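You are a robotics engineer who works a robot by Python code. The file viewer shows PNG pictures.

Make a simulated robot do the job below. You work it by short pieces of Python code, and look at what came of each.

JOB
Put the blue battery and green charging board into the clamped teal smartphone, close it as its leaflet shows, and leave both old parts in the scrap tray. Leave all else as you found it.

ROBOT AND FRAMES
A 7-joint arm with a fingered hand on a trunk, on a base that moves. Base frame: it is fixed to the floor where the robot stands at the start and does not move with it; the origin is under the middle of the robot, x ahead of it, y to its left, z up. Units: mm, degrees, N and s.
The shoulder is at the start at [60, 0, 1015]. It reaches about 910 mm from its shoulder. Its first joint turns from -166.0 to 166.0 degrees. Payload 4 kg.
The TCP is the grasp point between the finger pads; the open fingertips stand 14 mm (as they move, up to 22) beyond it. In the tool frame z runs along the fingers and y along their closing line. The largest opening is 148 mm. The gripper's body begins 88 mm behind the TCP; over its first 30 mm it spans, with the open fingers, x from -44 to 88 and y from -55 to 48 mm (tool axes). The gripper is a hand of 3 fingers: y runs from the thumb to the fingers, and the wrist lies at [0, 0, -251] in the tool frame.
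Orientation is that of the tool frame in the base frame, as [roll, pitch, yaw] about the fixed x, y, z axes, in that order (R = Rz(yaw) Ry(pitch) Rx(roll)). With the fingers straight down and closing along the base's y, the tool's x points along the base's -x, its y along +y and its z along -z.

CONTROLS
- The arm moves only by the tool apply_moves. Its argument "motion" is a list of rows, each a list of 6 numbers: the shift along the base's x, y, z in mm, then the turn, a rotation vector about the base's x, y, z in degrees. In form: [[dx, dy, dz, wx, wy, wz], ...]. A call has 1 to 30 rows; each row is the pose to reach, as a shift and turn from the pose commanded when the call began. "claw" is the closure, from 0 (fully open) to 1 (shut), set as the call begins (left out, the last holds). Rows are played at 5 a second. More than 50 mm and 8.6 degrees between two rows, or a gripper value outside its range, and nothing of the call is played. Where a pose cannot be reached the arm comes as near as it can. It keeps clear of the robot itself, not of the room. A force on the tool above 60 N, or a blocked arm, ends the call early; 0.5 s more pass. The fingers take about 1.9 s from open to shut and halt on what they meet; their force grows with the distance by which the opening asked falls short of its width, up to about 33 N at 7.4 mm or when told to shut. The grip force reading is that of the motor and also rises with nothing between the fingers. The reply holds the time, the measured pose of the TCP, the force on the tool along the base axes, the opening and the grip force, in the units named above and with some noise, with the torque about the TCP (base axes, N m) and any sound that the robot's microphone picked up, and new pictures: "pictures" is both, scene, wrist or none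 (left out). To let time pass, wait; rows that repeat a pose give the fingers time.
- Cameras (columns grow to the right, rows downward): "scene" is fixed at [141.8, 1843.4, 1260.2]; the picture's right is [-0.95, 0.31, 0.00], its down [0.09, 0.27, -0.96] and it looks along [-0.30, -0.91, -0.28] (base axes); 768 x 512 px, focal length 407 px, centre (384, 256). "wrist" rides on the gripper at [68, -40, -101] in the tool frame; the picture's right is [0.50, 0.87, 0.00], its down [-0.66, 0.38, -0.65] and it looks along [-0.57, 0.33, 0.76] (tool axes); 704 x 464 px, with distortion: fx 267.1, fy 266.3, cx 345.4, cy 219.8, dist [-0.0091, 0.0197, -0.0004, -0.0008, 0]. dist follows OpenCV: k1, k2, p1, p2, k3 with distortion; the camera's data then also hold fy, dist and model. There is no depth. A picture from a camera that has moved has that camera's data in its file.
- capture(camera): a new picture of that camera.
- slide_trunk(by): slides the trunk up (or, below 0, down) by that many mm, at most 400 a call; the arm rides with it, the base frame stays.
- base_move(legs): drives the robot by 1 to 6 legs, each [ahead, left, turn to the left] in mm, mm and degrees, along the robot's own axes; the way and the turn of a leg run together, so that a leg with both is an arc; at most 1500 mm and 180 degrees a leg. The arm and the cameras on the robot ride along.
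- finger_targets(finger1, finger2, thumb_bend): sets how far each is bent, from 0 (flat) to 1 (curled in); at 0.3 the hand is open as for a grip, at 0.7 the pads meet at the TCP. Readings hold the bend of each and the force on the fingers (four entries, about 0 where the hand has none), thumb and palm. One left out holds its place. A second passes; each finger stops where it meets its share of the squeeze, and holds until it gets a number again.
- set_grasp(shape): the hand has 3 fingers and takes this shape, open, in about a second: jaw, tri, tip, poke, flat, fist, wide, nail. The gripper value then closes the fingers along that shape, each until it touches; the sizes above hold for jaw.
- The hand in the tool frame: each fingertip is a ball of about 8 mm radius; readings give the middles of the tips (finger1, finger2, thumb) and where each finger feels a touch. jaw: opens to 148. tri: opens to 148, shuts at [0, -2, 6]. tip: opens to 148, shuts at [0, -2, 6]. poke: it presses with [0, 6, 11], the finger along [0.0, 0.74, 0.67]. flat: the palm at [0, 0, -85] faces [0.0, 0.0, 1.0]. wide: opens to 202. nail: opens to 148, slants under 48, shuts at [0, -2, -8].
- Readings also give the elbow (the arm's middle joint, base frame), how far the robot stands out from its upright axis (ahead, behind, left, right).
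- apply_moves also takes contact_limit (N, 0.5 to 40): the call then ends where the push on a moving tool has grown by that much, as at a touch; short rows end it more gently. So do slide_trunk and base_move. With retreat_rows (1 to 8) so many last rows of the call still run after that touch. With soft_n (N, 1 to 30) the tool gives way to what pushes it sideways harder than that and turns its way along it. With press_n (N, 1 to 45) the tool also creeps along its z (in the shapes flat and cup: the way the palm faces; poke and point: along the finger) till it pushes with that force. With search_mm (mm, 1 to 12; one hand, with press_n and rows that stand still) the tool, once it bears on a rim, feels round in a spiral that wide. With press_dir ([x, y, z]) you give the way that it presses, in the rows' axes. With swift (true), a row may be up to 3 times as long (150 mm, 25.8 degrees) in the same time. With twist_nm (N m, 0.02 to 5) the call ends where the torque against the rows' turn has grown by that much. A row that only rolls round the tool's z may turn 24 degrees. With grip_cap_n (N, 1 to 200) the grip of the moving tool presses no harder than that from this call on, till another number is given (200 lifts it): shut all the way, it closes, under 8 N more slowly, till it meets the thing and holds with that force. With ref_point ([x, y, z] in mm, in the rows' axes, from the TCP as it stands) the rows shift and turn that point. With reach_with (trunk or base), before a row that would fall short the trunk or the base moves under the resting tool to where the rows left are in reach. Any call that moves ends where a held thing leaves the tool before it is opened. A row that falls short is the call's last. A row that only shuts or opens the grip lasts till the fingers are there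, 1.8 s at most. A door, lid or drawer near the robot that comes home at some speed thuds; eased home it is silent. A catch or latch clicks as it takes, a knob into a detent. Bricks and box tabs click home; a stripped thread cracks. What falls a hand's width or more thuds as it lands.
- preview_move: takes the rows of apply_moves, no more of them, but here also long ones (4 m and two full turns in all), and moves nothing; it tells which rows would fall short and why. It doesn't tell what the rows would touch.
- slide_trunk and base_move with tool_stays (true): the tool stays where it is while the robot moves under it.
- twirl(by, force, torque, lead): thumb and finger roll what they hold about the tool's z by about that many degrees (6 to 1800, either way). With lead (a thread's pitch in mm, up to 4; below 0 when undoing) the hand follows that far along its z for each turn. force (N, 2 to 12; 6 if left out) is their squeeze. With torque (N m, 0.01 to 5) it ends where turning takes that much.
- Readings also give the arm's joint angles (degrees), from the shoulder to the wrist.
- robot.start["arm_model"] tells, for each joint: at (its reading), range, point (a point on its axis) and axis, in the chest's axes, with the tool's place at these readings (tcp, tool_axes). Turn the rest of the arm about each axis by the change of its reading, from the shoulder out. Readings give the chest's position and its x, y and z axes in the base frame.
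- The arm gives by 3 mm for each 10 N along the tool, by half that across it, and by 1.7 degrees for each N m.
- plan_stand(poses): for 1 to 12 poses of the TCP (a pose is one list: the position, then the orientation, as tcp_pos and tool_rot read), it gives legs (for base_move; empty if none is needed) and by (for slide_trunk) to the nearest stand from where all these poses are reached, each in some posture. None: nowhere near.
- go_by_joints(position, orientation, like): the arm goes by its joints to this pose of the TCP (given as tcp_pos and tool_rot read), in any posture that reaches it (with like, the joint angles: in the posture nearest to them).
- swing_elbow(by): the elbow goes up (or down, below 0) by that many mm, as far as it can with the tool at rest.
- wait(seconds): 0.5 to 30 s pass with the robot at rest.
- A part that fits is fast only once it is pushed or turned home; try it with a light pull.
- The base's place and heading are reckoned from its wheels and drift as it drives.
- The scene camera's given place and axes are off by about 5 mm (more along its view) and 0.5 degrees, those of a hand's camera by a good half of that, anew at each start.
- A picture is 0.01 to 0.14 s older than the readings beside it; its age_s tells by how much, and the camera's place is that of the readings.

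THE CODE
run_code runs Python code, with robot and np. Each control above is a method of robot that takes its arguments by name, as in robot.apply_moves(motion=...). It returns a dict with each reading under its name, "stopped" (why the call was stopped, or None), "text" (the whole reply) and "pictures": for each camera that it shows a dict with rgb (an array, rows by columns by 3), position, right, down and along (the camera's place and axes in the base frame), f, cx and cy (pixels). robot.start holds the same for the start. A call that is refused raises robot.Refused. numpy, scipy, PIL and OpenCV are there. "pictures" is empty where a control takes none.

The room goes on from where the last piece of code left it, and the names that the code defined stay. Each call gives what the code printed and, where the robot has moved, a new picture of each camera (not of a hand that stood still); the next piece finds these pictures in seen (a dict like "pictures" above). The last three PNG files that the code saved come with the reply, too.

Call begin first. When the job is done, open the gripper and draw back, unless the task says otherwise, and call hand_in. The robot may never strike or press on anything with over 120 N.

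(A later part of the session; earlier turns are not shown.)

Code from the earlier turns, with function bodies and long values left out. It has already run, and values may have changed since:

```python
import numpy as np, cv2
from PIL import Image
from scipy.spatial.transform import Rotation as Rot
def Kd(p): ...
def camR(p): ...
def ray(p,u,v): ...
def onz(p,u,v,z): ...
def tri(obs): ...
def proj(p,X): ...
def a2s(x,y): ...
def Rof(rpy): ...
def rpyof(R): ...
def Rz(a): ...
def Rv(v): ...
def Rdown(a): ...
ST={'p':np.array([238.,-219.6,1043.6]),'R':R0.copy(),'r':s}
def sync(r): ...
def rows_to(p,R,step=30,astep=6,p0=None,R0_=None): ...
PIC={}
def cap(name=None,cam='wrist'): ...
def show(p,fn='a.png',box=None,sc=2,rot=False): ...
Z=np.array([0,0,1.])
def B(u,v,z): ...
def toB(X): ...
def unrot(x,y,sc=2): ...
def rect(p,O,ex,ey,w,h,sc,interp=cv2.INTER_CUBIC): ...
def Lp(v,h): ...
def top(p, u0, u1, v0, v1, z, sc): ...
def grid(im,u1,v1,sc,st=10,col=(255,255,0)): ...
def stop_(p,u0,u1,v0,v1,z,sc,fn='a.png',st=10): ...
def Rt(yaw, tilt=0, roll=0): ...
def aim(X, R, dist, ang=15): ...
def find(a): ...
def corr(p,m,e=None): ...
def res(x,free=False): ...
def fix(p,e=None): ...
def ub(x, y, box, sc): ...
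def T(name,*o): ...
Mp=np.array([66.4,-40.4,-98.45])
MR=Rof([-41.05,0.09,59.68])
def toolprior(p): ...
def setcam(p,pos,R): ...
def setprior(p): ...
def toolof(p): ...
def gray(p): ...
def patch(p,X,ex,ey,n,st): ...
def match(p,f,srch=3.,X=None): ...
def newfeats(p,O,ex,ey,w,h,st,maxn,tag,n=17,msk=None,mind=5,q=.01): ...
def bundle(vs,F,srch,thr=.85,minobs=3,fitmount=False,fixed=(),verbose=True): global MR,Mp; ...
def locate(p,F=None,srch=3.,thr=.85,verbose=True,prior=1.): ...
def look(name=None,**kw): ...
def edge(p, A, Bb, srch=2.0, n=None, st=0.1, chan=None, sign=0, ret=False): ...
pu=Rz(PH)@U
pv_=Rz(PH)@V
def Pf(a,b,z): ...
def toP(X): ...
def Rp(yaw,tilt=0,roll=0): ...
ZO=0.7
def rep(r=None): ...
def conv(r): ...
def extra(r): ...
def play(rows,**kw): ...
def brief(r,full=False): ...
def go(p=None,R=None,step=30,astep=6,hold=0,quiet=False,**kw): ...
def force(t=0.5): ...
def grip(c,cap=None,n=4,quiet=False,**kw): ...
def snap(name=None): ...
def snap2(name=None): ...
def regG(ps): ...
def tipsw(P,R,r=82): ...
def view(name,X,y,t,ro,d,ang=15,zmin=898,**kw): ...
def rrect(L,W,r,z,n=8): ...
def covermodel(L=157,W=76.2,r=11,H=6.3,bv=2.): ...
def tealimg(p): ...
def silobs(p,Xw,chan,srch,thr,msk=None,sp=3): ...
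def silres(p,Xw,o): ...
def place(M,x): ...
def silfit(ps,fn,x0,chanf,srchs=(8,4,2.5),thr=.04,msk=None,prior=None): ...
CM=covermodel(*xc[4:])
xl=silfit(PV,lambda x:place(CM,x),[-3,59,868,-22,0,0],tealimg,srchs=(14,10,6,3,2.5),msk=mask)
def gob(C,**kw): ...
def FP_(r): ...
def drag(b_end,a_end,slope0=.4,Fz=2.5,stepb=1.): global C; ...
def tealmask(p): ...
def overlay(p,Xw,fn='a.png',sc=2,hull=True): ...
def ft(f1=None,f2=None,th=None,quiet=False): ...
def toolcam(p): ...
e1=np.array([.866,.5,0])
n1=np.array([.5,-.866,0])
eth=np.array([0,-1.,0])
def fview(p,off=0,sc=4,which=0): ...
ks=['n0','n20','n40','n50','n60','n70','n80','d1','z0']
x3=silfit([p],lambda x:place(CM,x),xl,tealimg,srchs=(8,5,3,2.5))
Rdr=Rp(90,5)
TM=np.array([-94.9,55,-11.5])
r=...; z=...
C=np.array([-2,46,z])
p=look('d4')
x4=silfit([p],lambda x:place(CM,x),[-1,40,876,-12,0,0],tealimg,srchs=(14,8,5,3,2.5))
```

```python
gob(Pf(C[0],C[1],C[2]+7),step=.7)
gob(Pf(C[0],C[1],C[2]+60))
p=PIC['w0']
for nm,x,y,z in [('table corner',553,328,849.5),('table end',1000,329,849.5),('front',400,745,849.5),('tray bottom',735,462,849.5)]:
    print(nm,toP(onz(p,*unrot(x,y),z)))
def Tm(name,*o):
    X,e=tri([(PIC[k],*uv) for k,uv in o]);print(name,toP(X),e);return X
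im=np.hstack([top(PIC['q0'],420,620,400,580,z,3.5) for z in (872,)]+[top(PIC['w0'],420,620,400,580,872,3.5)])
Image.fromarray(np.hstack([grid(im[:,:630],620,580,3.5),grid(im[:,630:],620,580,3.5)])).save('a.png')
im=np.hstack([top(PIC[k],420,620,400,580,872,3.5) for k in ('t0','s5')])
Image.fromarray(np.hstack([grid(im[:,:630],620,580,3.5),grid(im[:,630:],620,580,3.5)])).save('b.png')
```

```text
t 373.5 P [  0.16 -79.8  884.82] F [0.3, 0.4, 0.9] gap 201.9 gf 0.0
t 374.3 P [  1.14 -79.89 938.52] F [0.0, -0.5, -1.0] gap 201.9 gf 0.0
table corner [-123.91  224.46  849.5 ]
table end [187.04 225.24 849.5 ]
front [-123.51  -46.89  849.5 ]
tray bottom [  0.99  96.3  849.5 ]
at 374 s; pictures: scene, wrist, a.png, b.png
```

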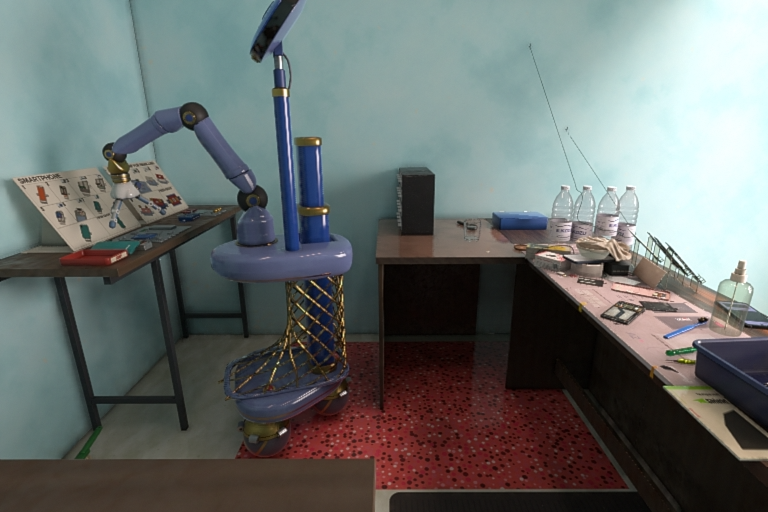

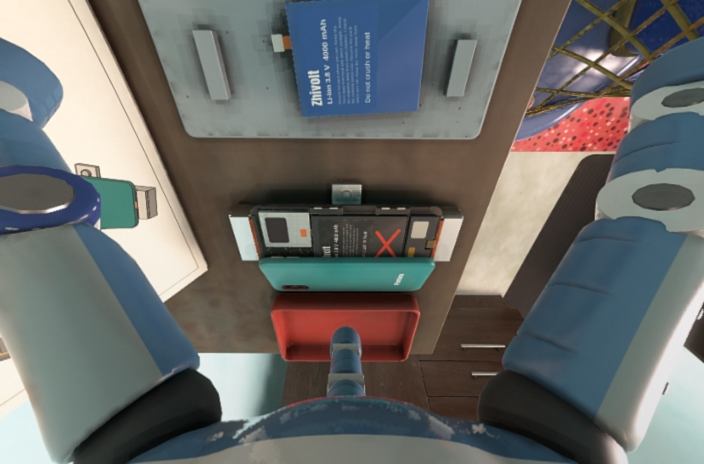

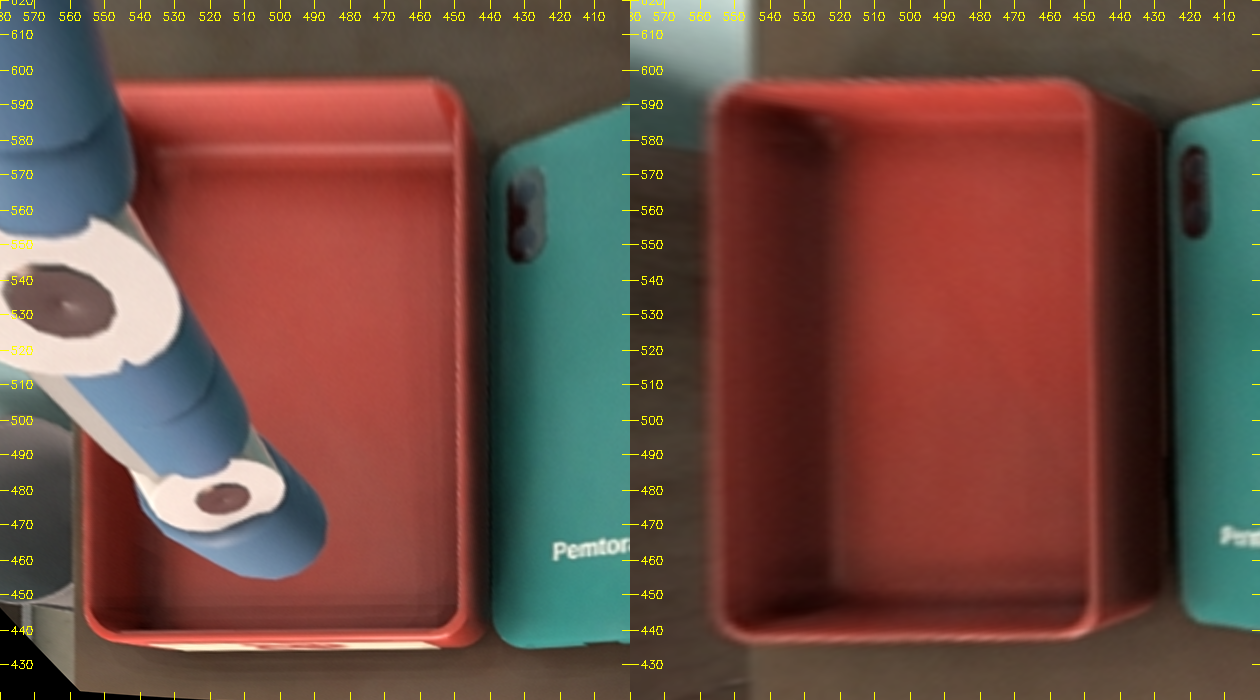

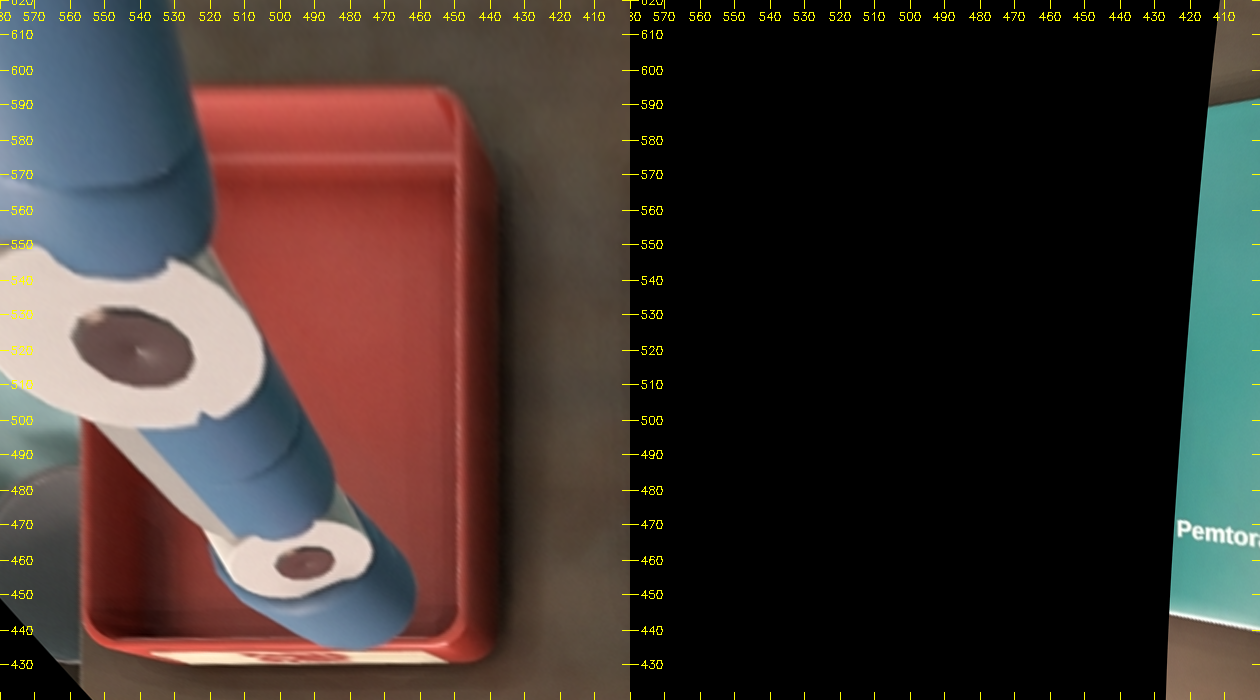

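```python
robot.set_grasp(shape='jaw');grip(.635,30,n=8)
go(Pf(-1,158,930),Rp(30))
r=go(Pf(-1,158,871),contact_limit=3,hold=2)
if not r['stopped']:
    for b in (164,168,172,176,180,184,187):
        r=go(Pf(-1,b,871),contact_limit=4,hold=2,quiet=True);print(b,end='');rep(r)
        if r['stopped']: break
    go(ST['p']-pv_*8,step=5)
go(ST['p']+Z*60)
go(B(500,420,950),Rp(0),claw=0,hold=6)
p=look('tr1');stop_(p,420,620,360,590,872,4)
```

```text
F [0.04, 0.05, 0.09] T [-0.03, -0.01, 0.0] gap 52.6 gf 0.1 ff [0.0, 0.0, 0.1, 0.1, 0.0, 0.0] tips [[30.0, 17.5, 6.1], [-29.8, 16.7, 5.5], [-0.5, -34.7, 6.4]] {}
t 381.5 P [ -0.91 156.55 928.97] F [-0.7, -0.2, -0.4] gap 52.6 gf 0.1
t 384.4 P [  0.14 156.57 869.57] F [0.15, -0.11, -0.42] gap 52.6 gf 0.1
164 F [-0.02, 0.0, 0.7] T [0.0, 0.02, 0.0] gap 53.1 gf 0.0 ff [0.0, 0.4, 0.0, 0.1, 0.1, 0.0] tips [[30.0, 17.5, 6.1], [-29.8, 16.7, 5.5], [-0.5, -34.7, 6.4]] {'touch': [None, [-31.4, 15.3, 16.4], None]}
168 F [-0.18, 0.32, -0.08] T [0.01, 0.0, 0.01] gap 53.4 gf 0.1 ff [0.0, 0.0, 0.1, 0.0, 0.0, 0.1] tips [[30.0, 17.5, 6.1], [-29.8, 16.7, 5.5], [-0.5, -34.7, 6.4]] {}
172 F [0.46, -0.33, 0.7] T [0.03, 0.01, 0.05] gap 53.5 gf 0.1 ff [0.4, 0.4, 0.0, 0.1, 0.0, 0.1] tips [[30.0, 17.5, 6.1], [-29.8, 16.7, 5.5], [-0.5, -34.7, 6.4]] {}
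176 F [0.21, -0.15, 0.4] T [-0.02, -0.01, -0.01] gap 53.4 gf 0.0 ff [0.2, 0.1, 0.0, 0.0, 0.0, 0.0] tips [[31.0, 17.8, 5.9], [-29.8, 16.7, 5.5], [-0.5, -34.7, 6.4]] {}
180 F [0.22, -0.27, 0.43] T [-0.03, 0.0, -0.01] gap 53.5 gf 0.0 ff [0.0, 0.3, 0.0, 0.1, 0.0, 0.0] tips [[31.0, 17.8, 5.9], [-29.8, 16.7, 5.5], [-0.5, -34.7, 6.4]] {}
184 F [0.14, -0.35, 0.26] T [0.02, -0.06, -0.01] gap 53.5 gf 0.0 ff [0.1, 0.4, 0.1, 0.0, 0.0, 0.1] tips [[31.0, 17.8, 5.9], [-29.8, 16.7, 5.5], [-0.5, -34.7, 6.4]] {'touch': [None, [-43.1, 31.2, -4.1], None]}
187 F [-0.05, 0.1, -0.07] T [0.01, 0.02, 0.0] gap 53.5 gf 0.0 ff [0.3, 0.3, 0.0, 0.0, 0.0, 0.0] tips [[31.0, 17.8, 5.9], [-29.8, 16.7, 5.5], [-0.5, -34.7, 6.4]] {'touch': [None, [-42.6, 30.7, -4.1], None]}
t 391.4 P [ -0.89 178.18 870.37] F [1.1, -0.1, 0.0] gap 53.5 gf 0.2
t 392.2 P [ -2.35 180.34 930.87] F [0.4, 0.2, 0.2] gap 53.5 gf 0.1
t 394.5 P [-18.83  65.74 950.59] F [-0.05, -0.03, -0.08] gap 146.9 gf 0.0
loc n 115 113 med 0.12 dx [ 0.15 -0.23  0.2   0.07  0.04  0.02] tool [499.35 419.04 950.01] -cmd [-0.65 -0.96  0.01] [0.   0.01 0.1 ]
at 395 s; pictures: scene, wrist, a.png
```

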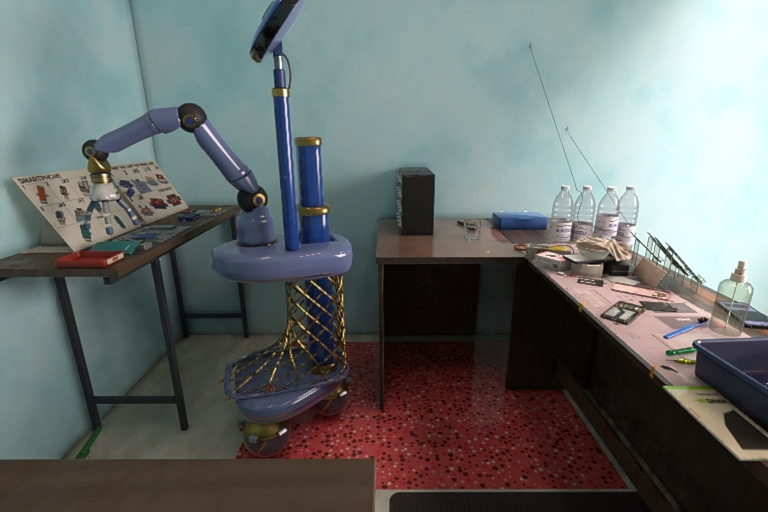

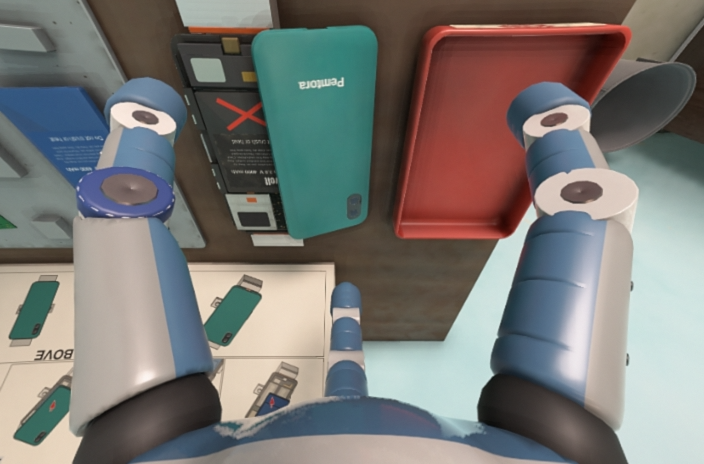

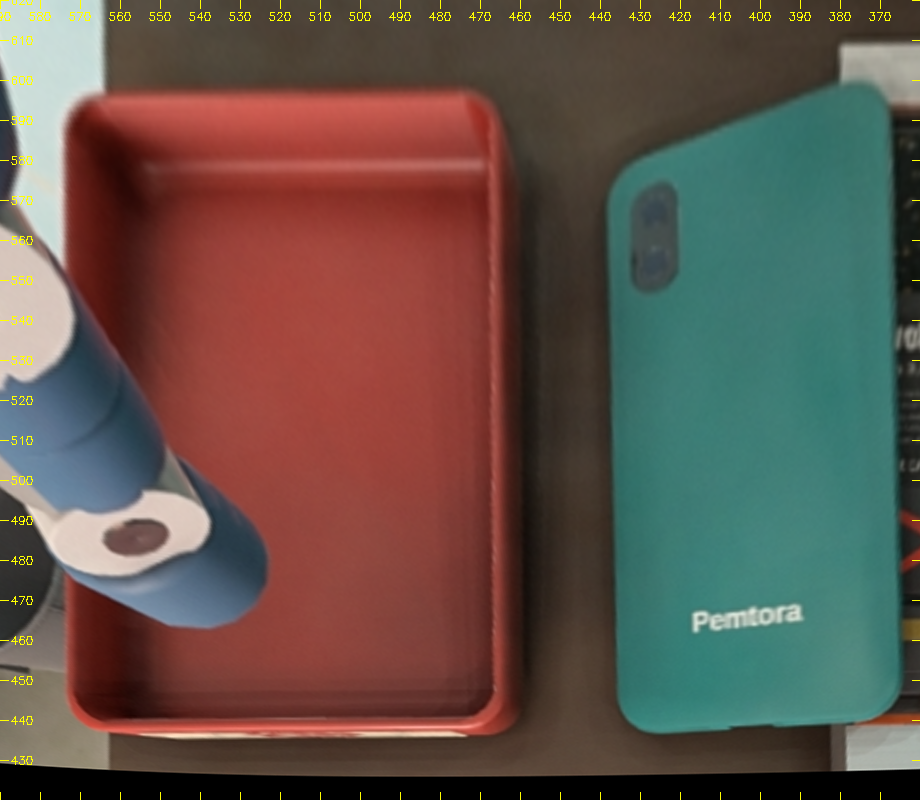

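```python
x5=silfit([PIC['tr1'],PIC['w0']],lambda x:place(CM,x),x3,tealimg,srchs=(8,5,3,2.5))
print(toP(place(np.array([[sx*67,sy*38.1,z] for sx in(-1,1) for sy in(-1,1) for z in(-7.6,-3)]),x5)))
robot.set_grasp(shape='wide');grip(0,n=5,quiet=True)
Rdr=Rp(90,20);TM=np.array([-94.9,55,-11.5])
go(ST['p']+Z*20,quiet=True)
gob(Pf(-2,97,930));gob(Pf(-2,97,880),hold=2);p=look('e0');print(toP(p['t']+p['R']@TM))
r=gob(Pf(-2,97,862),contact_limit=2,hold=2);z=862.
while z>854 and not r['stopped']:
    z-=.6;r=gob(Pf(-2,97,z),quiet=True,hold=2);f=np.array(r['mean force'])
    print(round(z,1),f,r['finger forces'][1],extra(r))
    if r['finger forces'][1]>.4: break
p=look('e1');print(toP(p['t']+p['R']@TM))
```

```text
sil [ -2.27  50.49 871.49 -20.9    0.4    0.92] n [182, 136] med 0.29
[[-68.6   11.12 878.46]
 [-68.59  12.76 882.75]
 [-69.93  82.29 851.28]
 [-69.92  83.94 855.57]
 [ 65.38  13.26 877.51]
 [ 65.39  14.91 881.81]
 [ 64.05  84.44 850.33]
 [ 64.06  86.08 854.63]]
t 401.3 P [ -0.01 -12.01 956.31] F [0.7, 0.6, -0.1] gap 201.7 gf 0.1
t 402.2 P [ -1.47 -10.51 906.51] F [0.52, -0.26, -0.53] gap 201.7 gf 0.0
loc n 52 48 med 0.18 dx [ 0.74  0.25 -0.74 -0.04 -0.08  0.04] tool [517.91 344.26 905.  ] -cmd [ 1.15 -0.08 -1.71] [-0.17  0.01  0.1 ]
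[ -1.05  96.84 877.98]
t 403.9 P [ -1.63  -9.41 887.01] F [0.2, -0.07, 0.5] gap 201.7 gf 0.0
861.4 [ 0.37 -0.19  0.1 ] 0.0 {}
860.8 [0.17 0.04 0.16] 0.0 {}
860.2 [-0.39 -0.32  0.  ] 0.0 {}
859.6 [ 0.05 -0.12  0.02] 0.1 {}
859.0 [-0.19 -0.02  0.23] 0.1 {}
858.4 [0.01 0.44 0.51] 0.2 {}
857.8 [ 0.53 -0.18 -0.34] 0.2 {}
857.2 [0.08 0.63 0.41] 0.9 {'touch': [None, [-96.8, 56.0, -4.8], None]}
loc n 54 52 med 0.2 dx [ 0.58  0.48 -0.36 -0.04 -0.07 -0.02] tool [516.37 343.8  882.7 ] -cmd [-0.39 -0.53 -1.21] [ 0.05 -0.05  0.05]
[ -2.47  96.49 856.07]
at 410 s; pictures: scene, wrist
```

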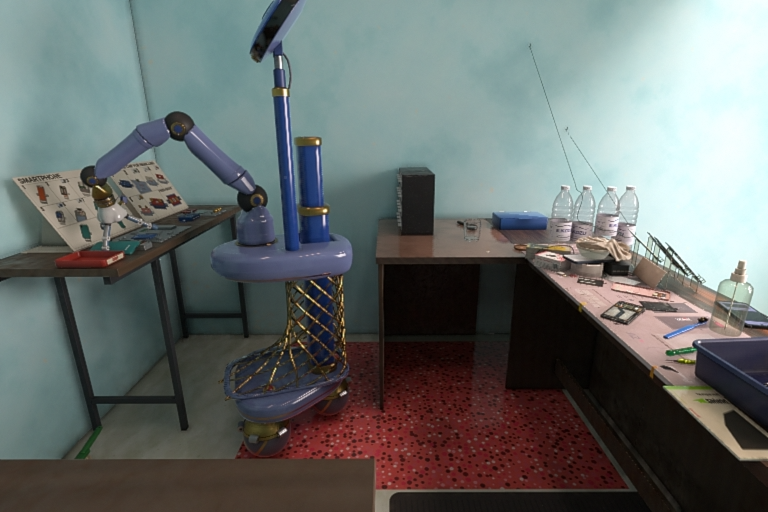

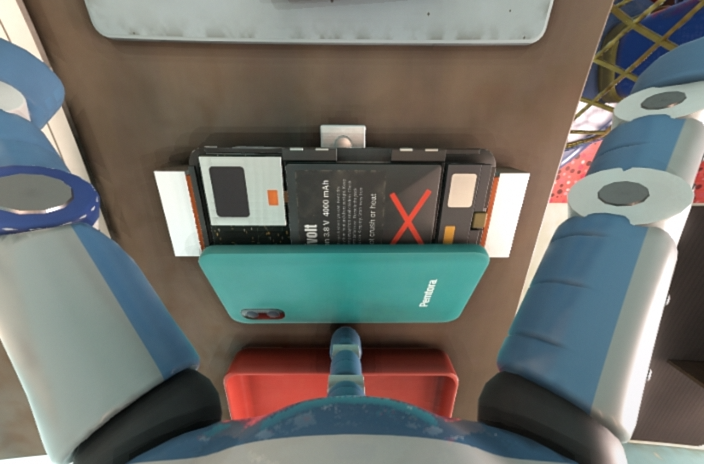

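```python
for b in np.arange(95,73,-1.5):
    r=gob(Pf(-2,b,858),quiet=True,hold=2);f=FP_(r)
    print(b,f,r['finger forces'][1],extra(r))
    if np.linalg.norm(f)>3 or r['stopped']: break
p=look('e2');x6=silfit([p],lambda x:place(CM,x),[-2,38,876,-28,0,0],tealimg,srchs=(14,8,5,3,2.5))
overlay(p,place(CM,x6));show(cap(cam='scene'),'b.png',box=(50,190,190,280),sc=8)
```

```text
95.0 [-0.1   0.02  0.18] 0.2 {}
93.5 [ 0.01 -0.04  0.49] 0.3 {'touch': [None, [-97.9, 56.2, -5.4], None]}
92.0 [0.24 0.23 0.48] 0.4 {'touch': [None, [-95.6, 54.5, -6.2], None]}
90.5 [-0.07  0.58  0.12] 0.5 {'touch': [None, [-94.1, 54.3, -5.4], None]}
89.0 [ 0.38 -0.07 -0.61] 0.2 {}
87.5 [0.07 0.09 0.08] 0.2 {}
86.0 [-0.25  0.58  0.01] 0.3 {'touch': [None, [-92.1, 53.5, -7.3], None]}
84.5 [-0.13  0.68  0.29] 0.5 {'touch': [None, [-91.8, 52.5, -6.7], None]}
83.0 [-0.03  0.65 -0.1 ] 0.6 {'touch': [None, [-94.3, 54.3, -5.5], None]}
81.5 [0.08 0.32 0.26] 0.6 {'touch': [None, [-92.3, 54.0, -7.7], None]}
80.0 [-0.31  0.2   0.29] 0.4 {'touch': [None, [-93.4, 53.7, -5.5], None]}
78.5 [0.15 0.04 0.28] 0.5 {'touch': [None, [-91.7, 53.6, -6.9], None]}
77.0 [0.48 0.49 0.12] 0.2 {}
75.5 [0.23 0.45 0.25] 0.4 {'touch': [None, [-90.8, 53.1, -6.9], None]}
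74.0 [-0.06  0.28  0.47] 0.3 {'touch': [None, [-91.8, 53.0, -7.6], None]}
loc n 63 55 med 0.18 dx [ 1.14 -0.23  0.31 -0.06 -0.06 -0.02] tool [517.09 321.5  883.65] -cmd [ 0.14  0.17 -1.06] [-0.14 -0.03  0.09]
sil [ -1.94  35.28 875.72 -33.01  -1.    -0.81] n [194] med 0.15
at 422 s; pictures: scene, wrist, a.png, b.png
```

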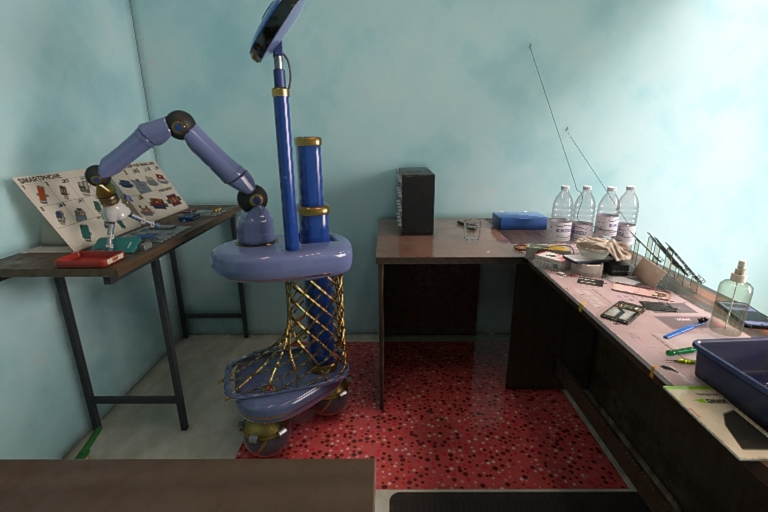

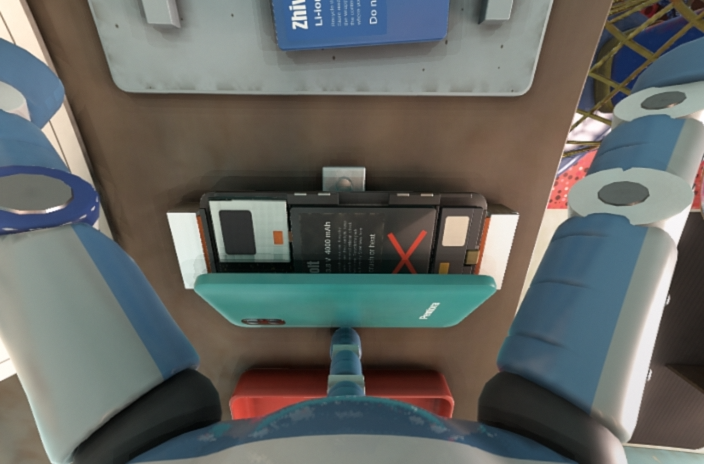

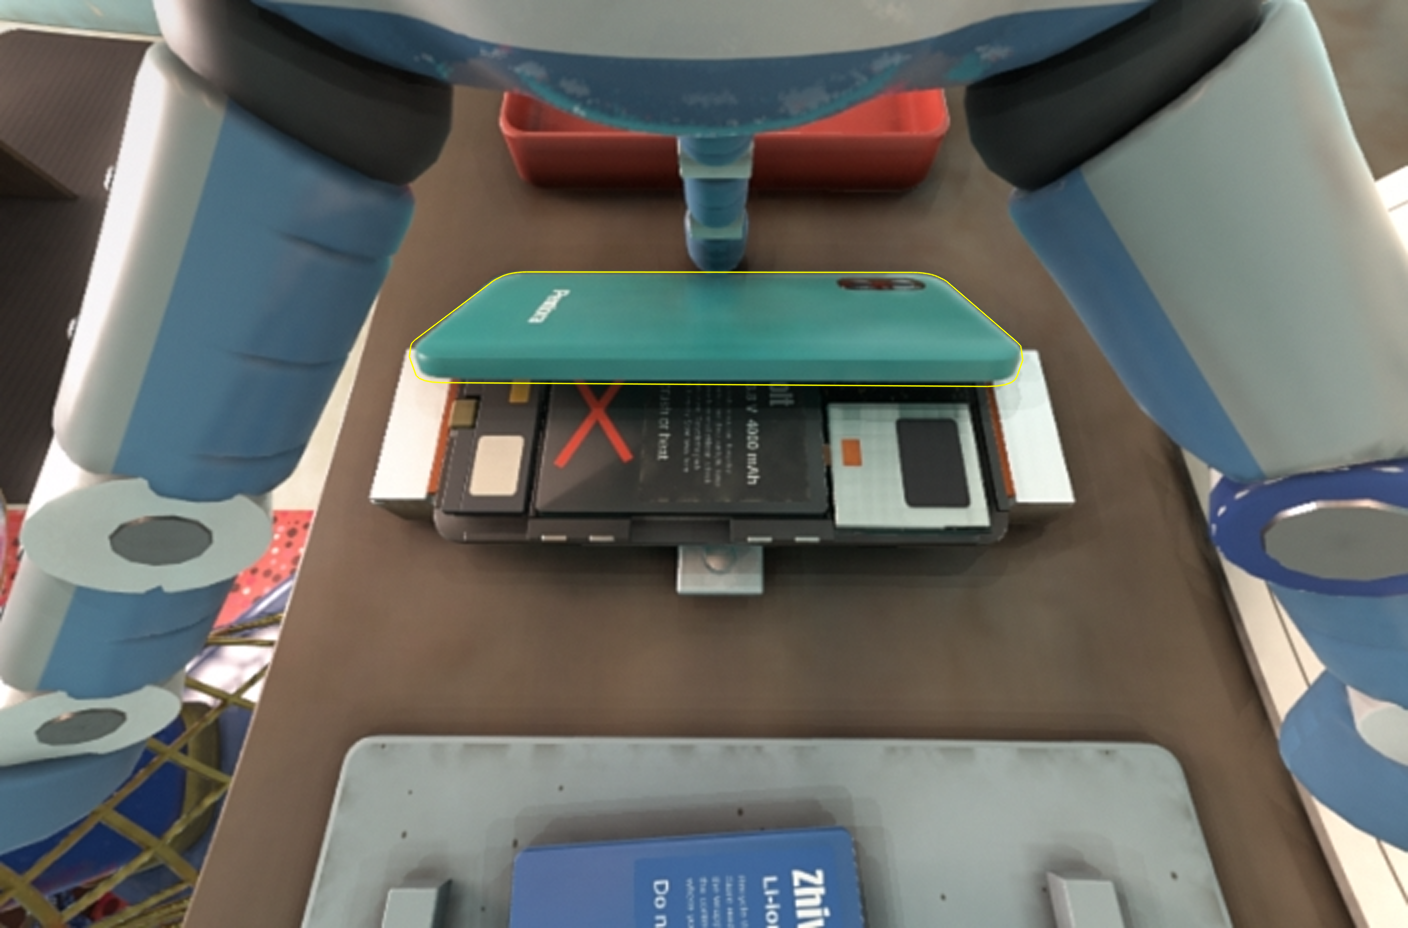

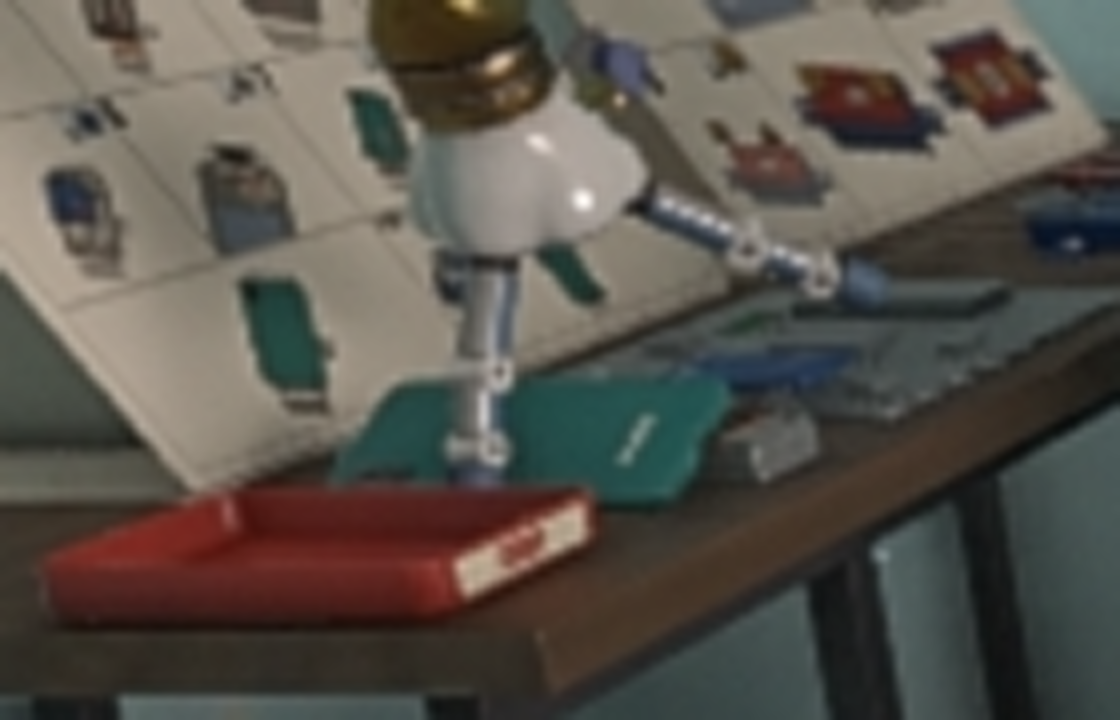

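```python
path=[(72.5,858),(71,858.3),(70,859),(69.5,860.5),(69,862),(68.5,863.5),(68,865),(67,866.5),(66,868),(64,868.5),(62,869)]
for b,z in path:
    r=gob(Pf(-2,b,z),quiet=True,hold=2);f=FP_(r)
    print(b,z,f,r['finger forces'][1],extra(r))
    if np.linalg.norm(f)>3 or r['stopped']: break
p=look('e3');x6=silfit([p],lambda x:place(CM,x),[-2,17,878,-10,0,0],tealimg,srchs=(14,8,5,3,2.5))
overlay(p,place(CM,x6));show(cap(cam='scene'),'b.png',box=(50,190,190,280),sc=8)
```

```text
72.5 858 [0.1  0.26 0.18] 0.5 {'touch': [None, [-94.3, 54.6, -5.9], None]}
71 858.3 [ 0.47 -0.08  0.15] 0.2 {}
70 859 [-0.22  0.07  0.52] 0.2 {}
69.5 860.5 [-0.2  -0.22  0.38] 0.0 {}
69 862 [-0.18 -0.06 -0.35] 0.0 {}
68.5 863.5 [-0.17  0.1   0.55] 0.0 {}
68 865 [ 0.1  -0.34 -0.4 ] 0.0 {}
67 866.5 [-0.08  0.09 -0.05] 0.1 {}
66 868 [ 0.28 -0.35  0.  ] 0.0 {}
64 868.5 [ 0.06  0.05 -0.02] 0.0 {}
62 869 [0.17 0.35 0.56] 0.0 {}
loc n 96 91 med 0.16 dx [ 0.76 -0.35 -0.4  -0.06 -0.02 -0.02] tool [516.08 309.52 894.93] -cmd [-0.97  0.19 -0.78] [-0.18  0.03  0.12]
sil [-10.06  25.58 878.36 -22.72  -6.6   -6.24] n [93] med 0.11
at 430 s; pictures: scene, wrist, a.png, b.png
```

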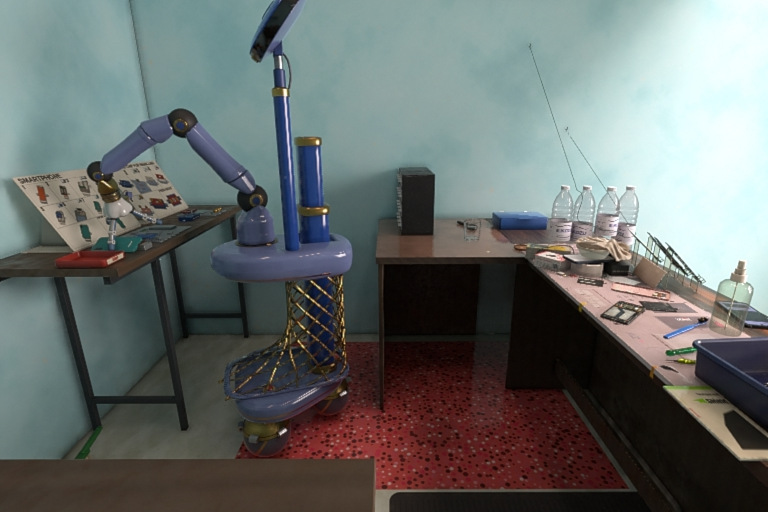

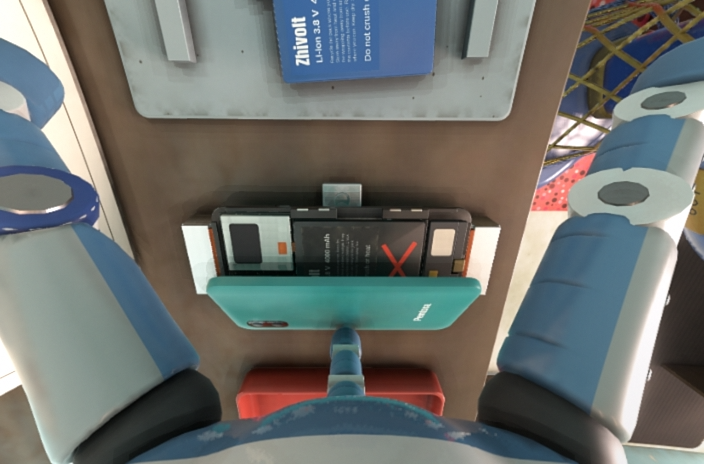

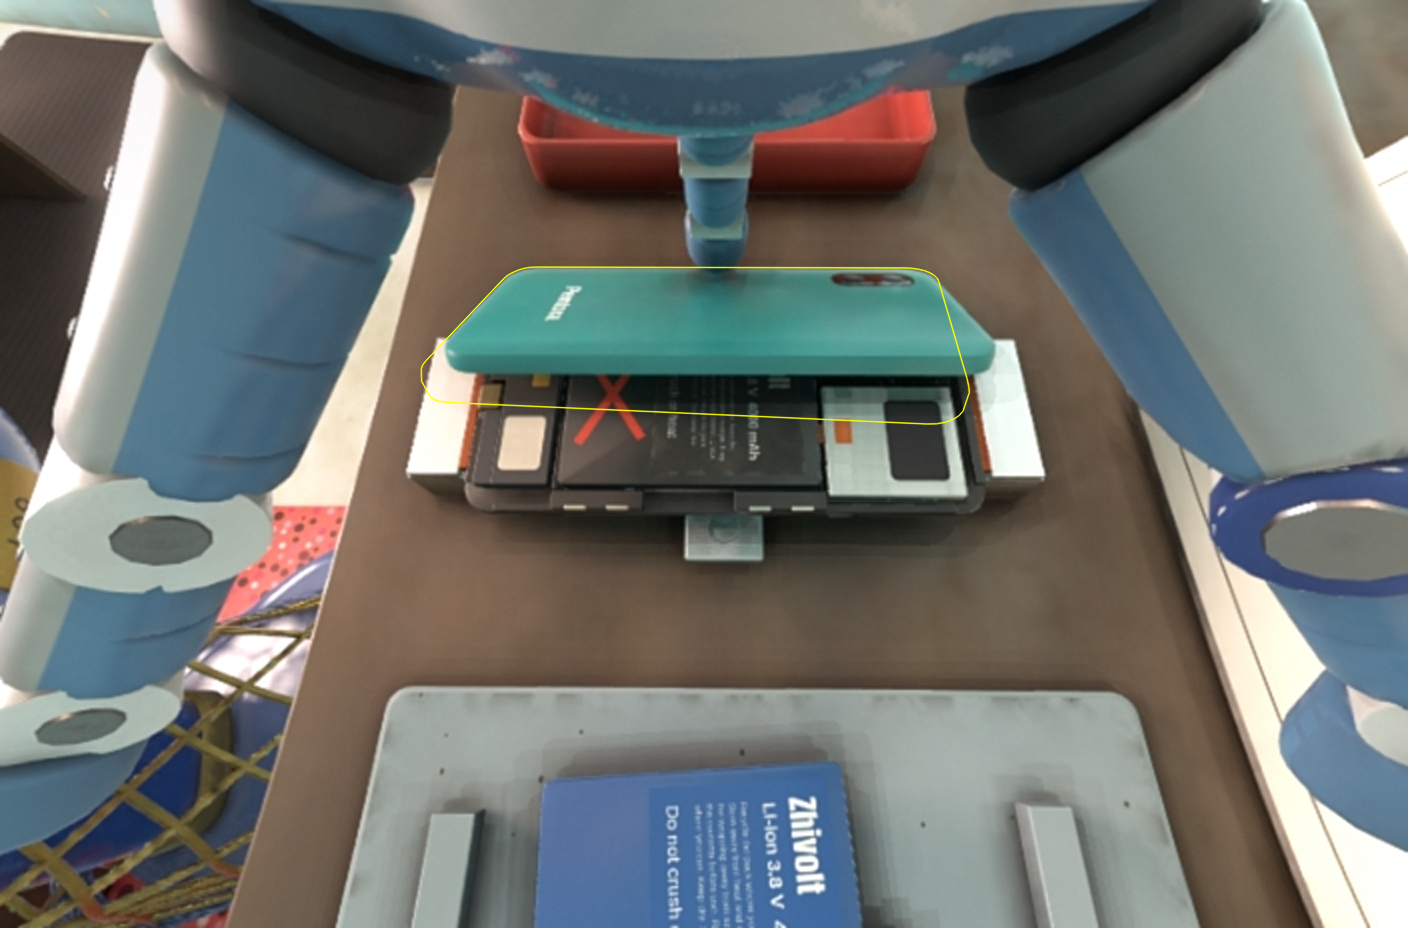

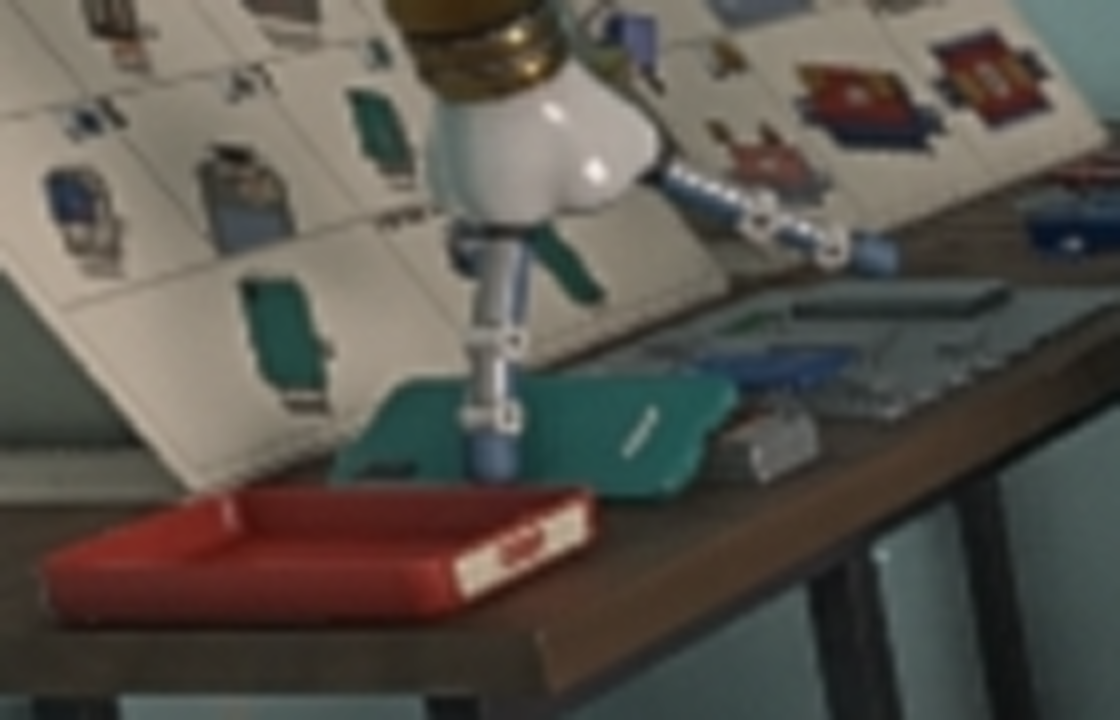

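```python
x6=silfit([p],lambda x:place(CM,x),[-2,33,877,-32,0,0],tealimg,srchs=(8,5,3,2.5))
gob(Pf(-2,72,874),step=1);gob(Pf(-2,86,876),step=1.5,hold=3)
p=look('e4');x7=silfit([p],lambda x:place(CM,x),x6,tealimg,srchs=(14,8,5,3,2.5))
overlay(p,place(CM,x7));show(cap(cam='scene'),'b.png',box=(50,190,190,280),sc=8)
```

```text
sil [ -1.72  32.73 877.18 -30.71  -0.21  -0.22] n [179] med 0.16
t 432.7 P [ -3.41 -34.58 900.41] F [-0.4, -0.3, 0.1] gap 201.4 gf 0.0
t 435.4 P [ -2.36 -19.47 902.61] F [0.21, -0.08, 0.1] gap 201.4 gf 0.2
loc n 67 63 med 0.18 dx [ 0.03 -0.83  0.44 -0.07 -0.05  0.  ] tool [516.31 333.74 902.56] -cmd [-0.55  0.41 -0.15] [-0.21  0.02  0.12]
sil [  1.55  46.53 872.15 -20.01   2.56  -1.  ] n [61] med 0.11
at 436 s; pictures: scene, wrist, a.png, b.png
```

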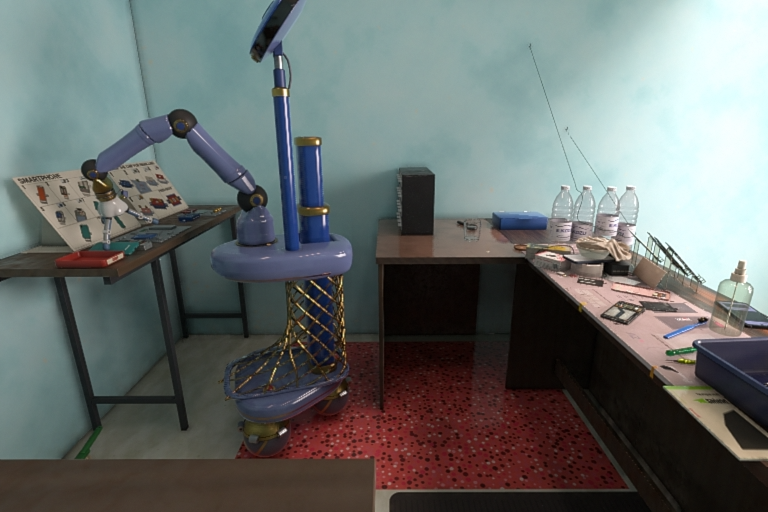

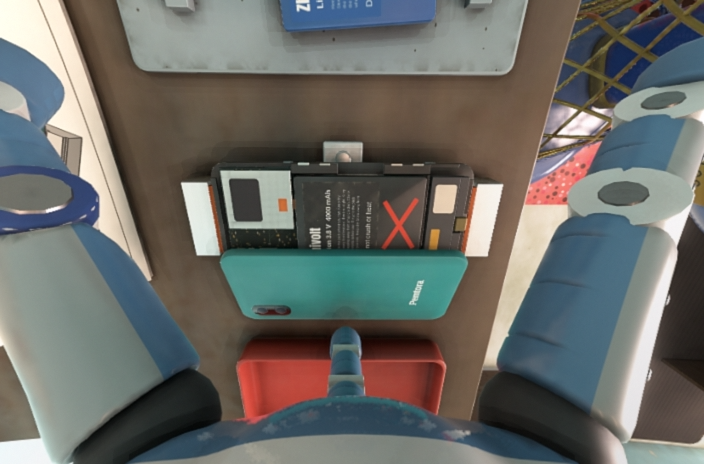

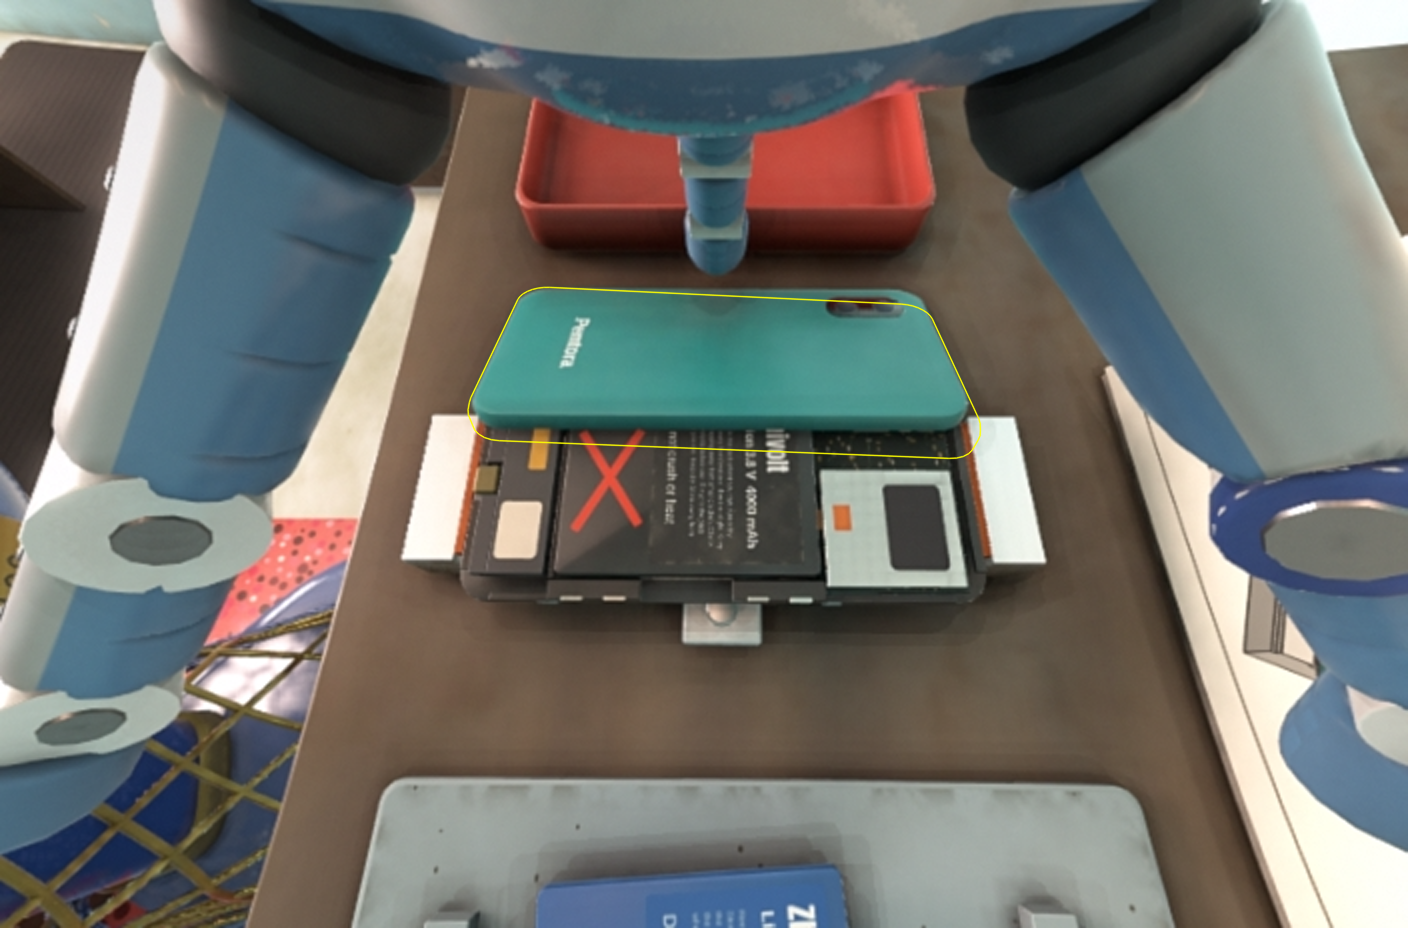

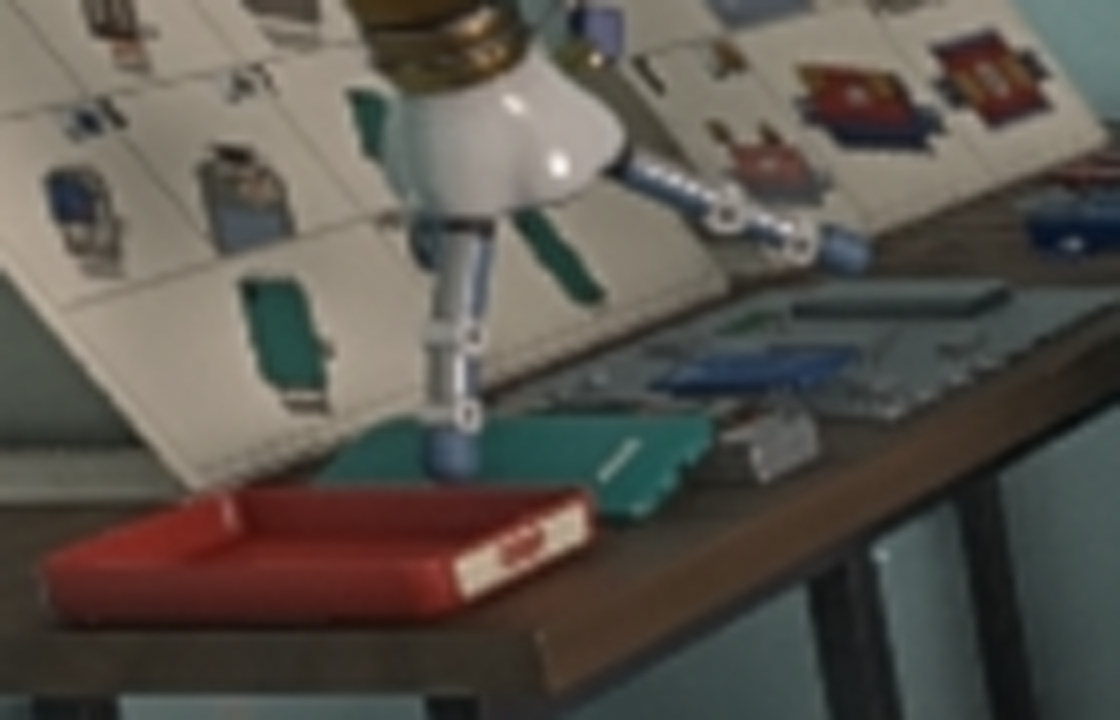

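```python
x7=silfit([PIC['e4']],lambda x:place(CM,x),[-2,54,869.5,-21,0,0],tealimg,srchs=(8,5,3,2.5))
gob(Pf(-2,86,940))
robot.set_grasp(shape='jaw');grip(.49,30,n=8)
rr=45.8;TM=np.array([0,rr/2,6]);DD=1.5*rr
def cstate(s0,th):
    t=np.radians(th);n=np.array([np.sin(t),np.cos(t)]);e=np.array([np.cos(t),-np.sin(t)])
    c=np.array([36,872.2+ZO])+2*n+s0*e;return c,n,e
def handfor(s0,th,clear=0.):
    c,n,e=cstate(s0,th);m=c+38.1*e-3*n;pr=np.array([m[0]+7,max(858,m[1])])
    h=(pr-c)@n;al=th+np.degrees(np.arcsin((9.3+clear-h)/DD));return pr,al
# on-table relation
def s0tab(th): t=np.radians(th);return (872.2+2*np.cos(t)-6.3*np.cos(t)-849.5)/np.sin(t)-37
plan=[(s0tab(t),t,c) for t,c in((19.5,6),(21,5),(22.5,4),(24,2),(25.5,0))]
s_=plan[-1][0];plan+=[(s_+(-11-s_)*k,25.5+(10.5-25.5)*k,0) for k in np.linspace(0,1,15)[1:]]
for s0,th,cl in plan: print(round(s0,1),round(th,1),cstate(s0,th)[0],*handfor(s0,th,cl))
def Rroll(al): return Rv(pu*-al)@Rp(30)
pr,al=handfor(*plan[0]);R=Rroll(al);P=Pf(-2,pr[0],pr[1])-R@TM
print(robot.preview_move(motion=[list(np.r_[P-ST['p'],Rot.from_matrix(R@ST['R'].T).as_rotvec(degrees=True)])])['text'])
```

```text
sil [ -1.35  53.78 869.13 -21.28  -0.51  -0.45] n [187] med 0.19
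t 437.1 P [ -1.39 -21.12 967.71] F [0.4, 0.4, -0.4] gap 201.4 gf 0.0
 F [-0.06, 0.02, 0.13] T [0.0, 0.01, 0.0] gap 75.1 gf 0.1 ff [0.0, 0.0, 0.0, 0.0, 0.0, 0.1] tips [[39.7, 21.7, 6.0], [-39.1, 21.9, 5.9], [0.5, -46.3, 6.0]] {}
18.9 19.5 [ 54.45 868.49] [ 96.36 858.  ] 28.880066666092983
15.1 21 [ 50.85 869.34] [ 92.35 858.  ] 29.384623267615183
11.9 22.5 [ 47.79 870.18] [ 88.85 858.  ] 29.895387615371057
9.2 24 [ 45.17 871.  ] [ 85.76 858.  ] 29.573670292249254
6.7 25.5 [ 42.92 871.82] [ 83.02 858.  ] 29.261709896893088
5.4 24.4 [ 41.79 872.47] [ 82.24 858.  ] 29.2254835815509
4.2 23.4 [ 40.63 873.08] [ 81.42 858.  ] 29.18121892403822
2.9 22.3 [ 39.46 873.64] [ 80.57 858.  ] 29.126870273156364
1.7 21.2 [ 38.26 874.17] [ 79.7 858. ] 29.060409300843904
0.4 20.1 [ 37.05 874.64] [ 78.79 858.71] 28.419422779461826
-0.9 19.1 [ 35.82 875.08] [ 77.85 859.79] 27.45192897673634
-2.1 18.0 [ 34.58 875.46] [ 76.89 860.84] 26.48513736545361
-3.4 16.9 [ 33.32 875.81] [ 75.9  861.84] 25.519012261026983
-4.7 15.9 [ 32.05 876.1 ] [ 74.88 862.8 ] 24.55351773348417
-5.9 14.8 [ 30.77 876.35] [ 73.84 863.73] 23.58861761838381
-7.2 13.7 [ 29.48 876.55] [ 72.78 864.6 ] 22.62427552779758
-8.5 12.6 [ 28.17 876.71] [ 71.69 865.44] 21.660454861358996
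-9.7 11.6 [ 26.86 876.81] [ 70.59 866.23] 20.69711881737599
-11.0 10.5 [ 25.55 876.87] [ 69.46 866.98] 19.73423040401083
every row is in reach
fingertips at the last pose, as now bent (base frame): [[597.0, 271.0, 858.0], [671.0, 247.0, 858.0], [615.0, 203.0, 891.0]]
at 441 s; pictures: scene, wrist
```

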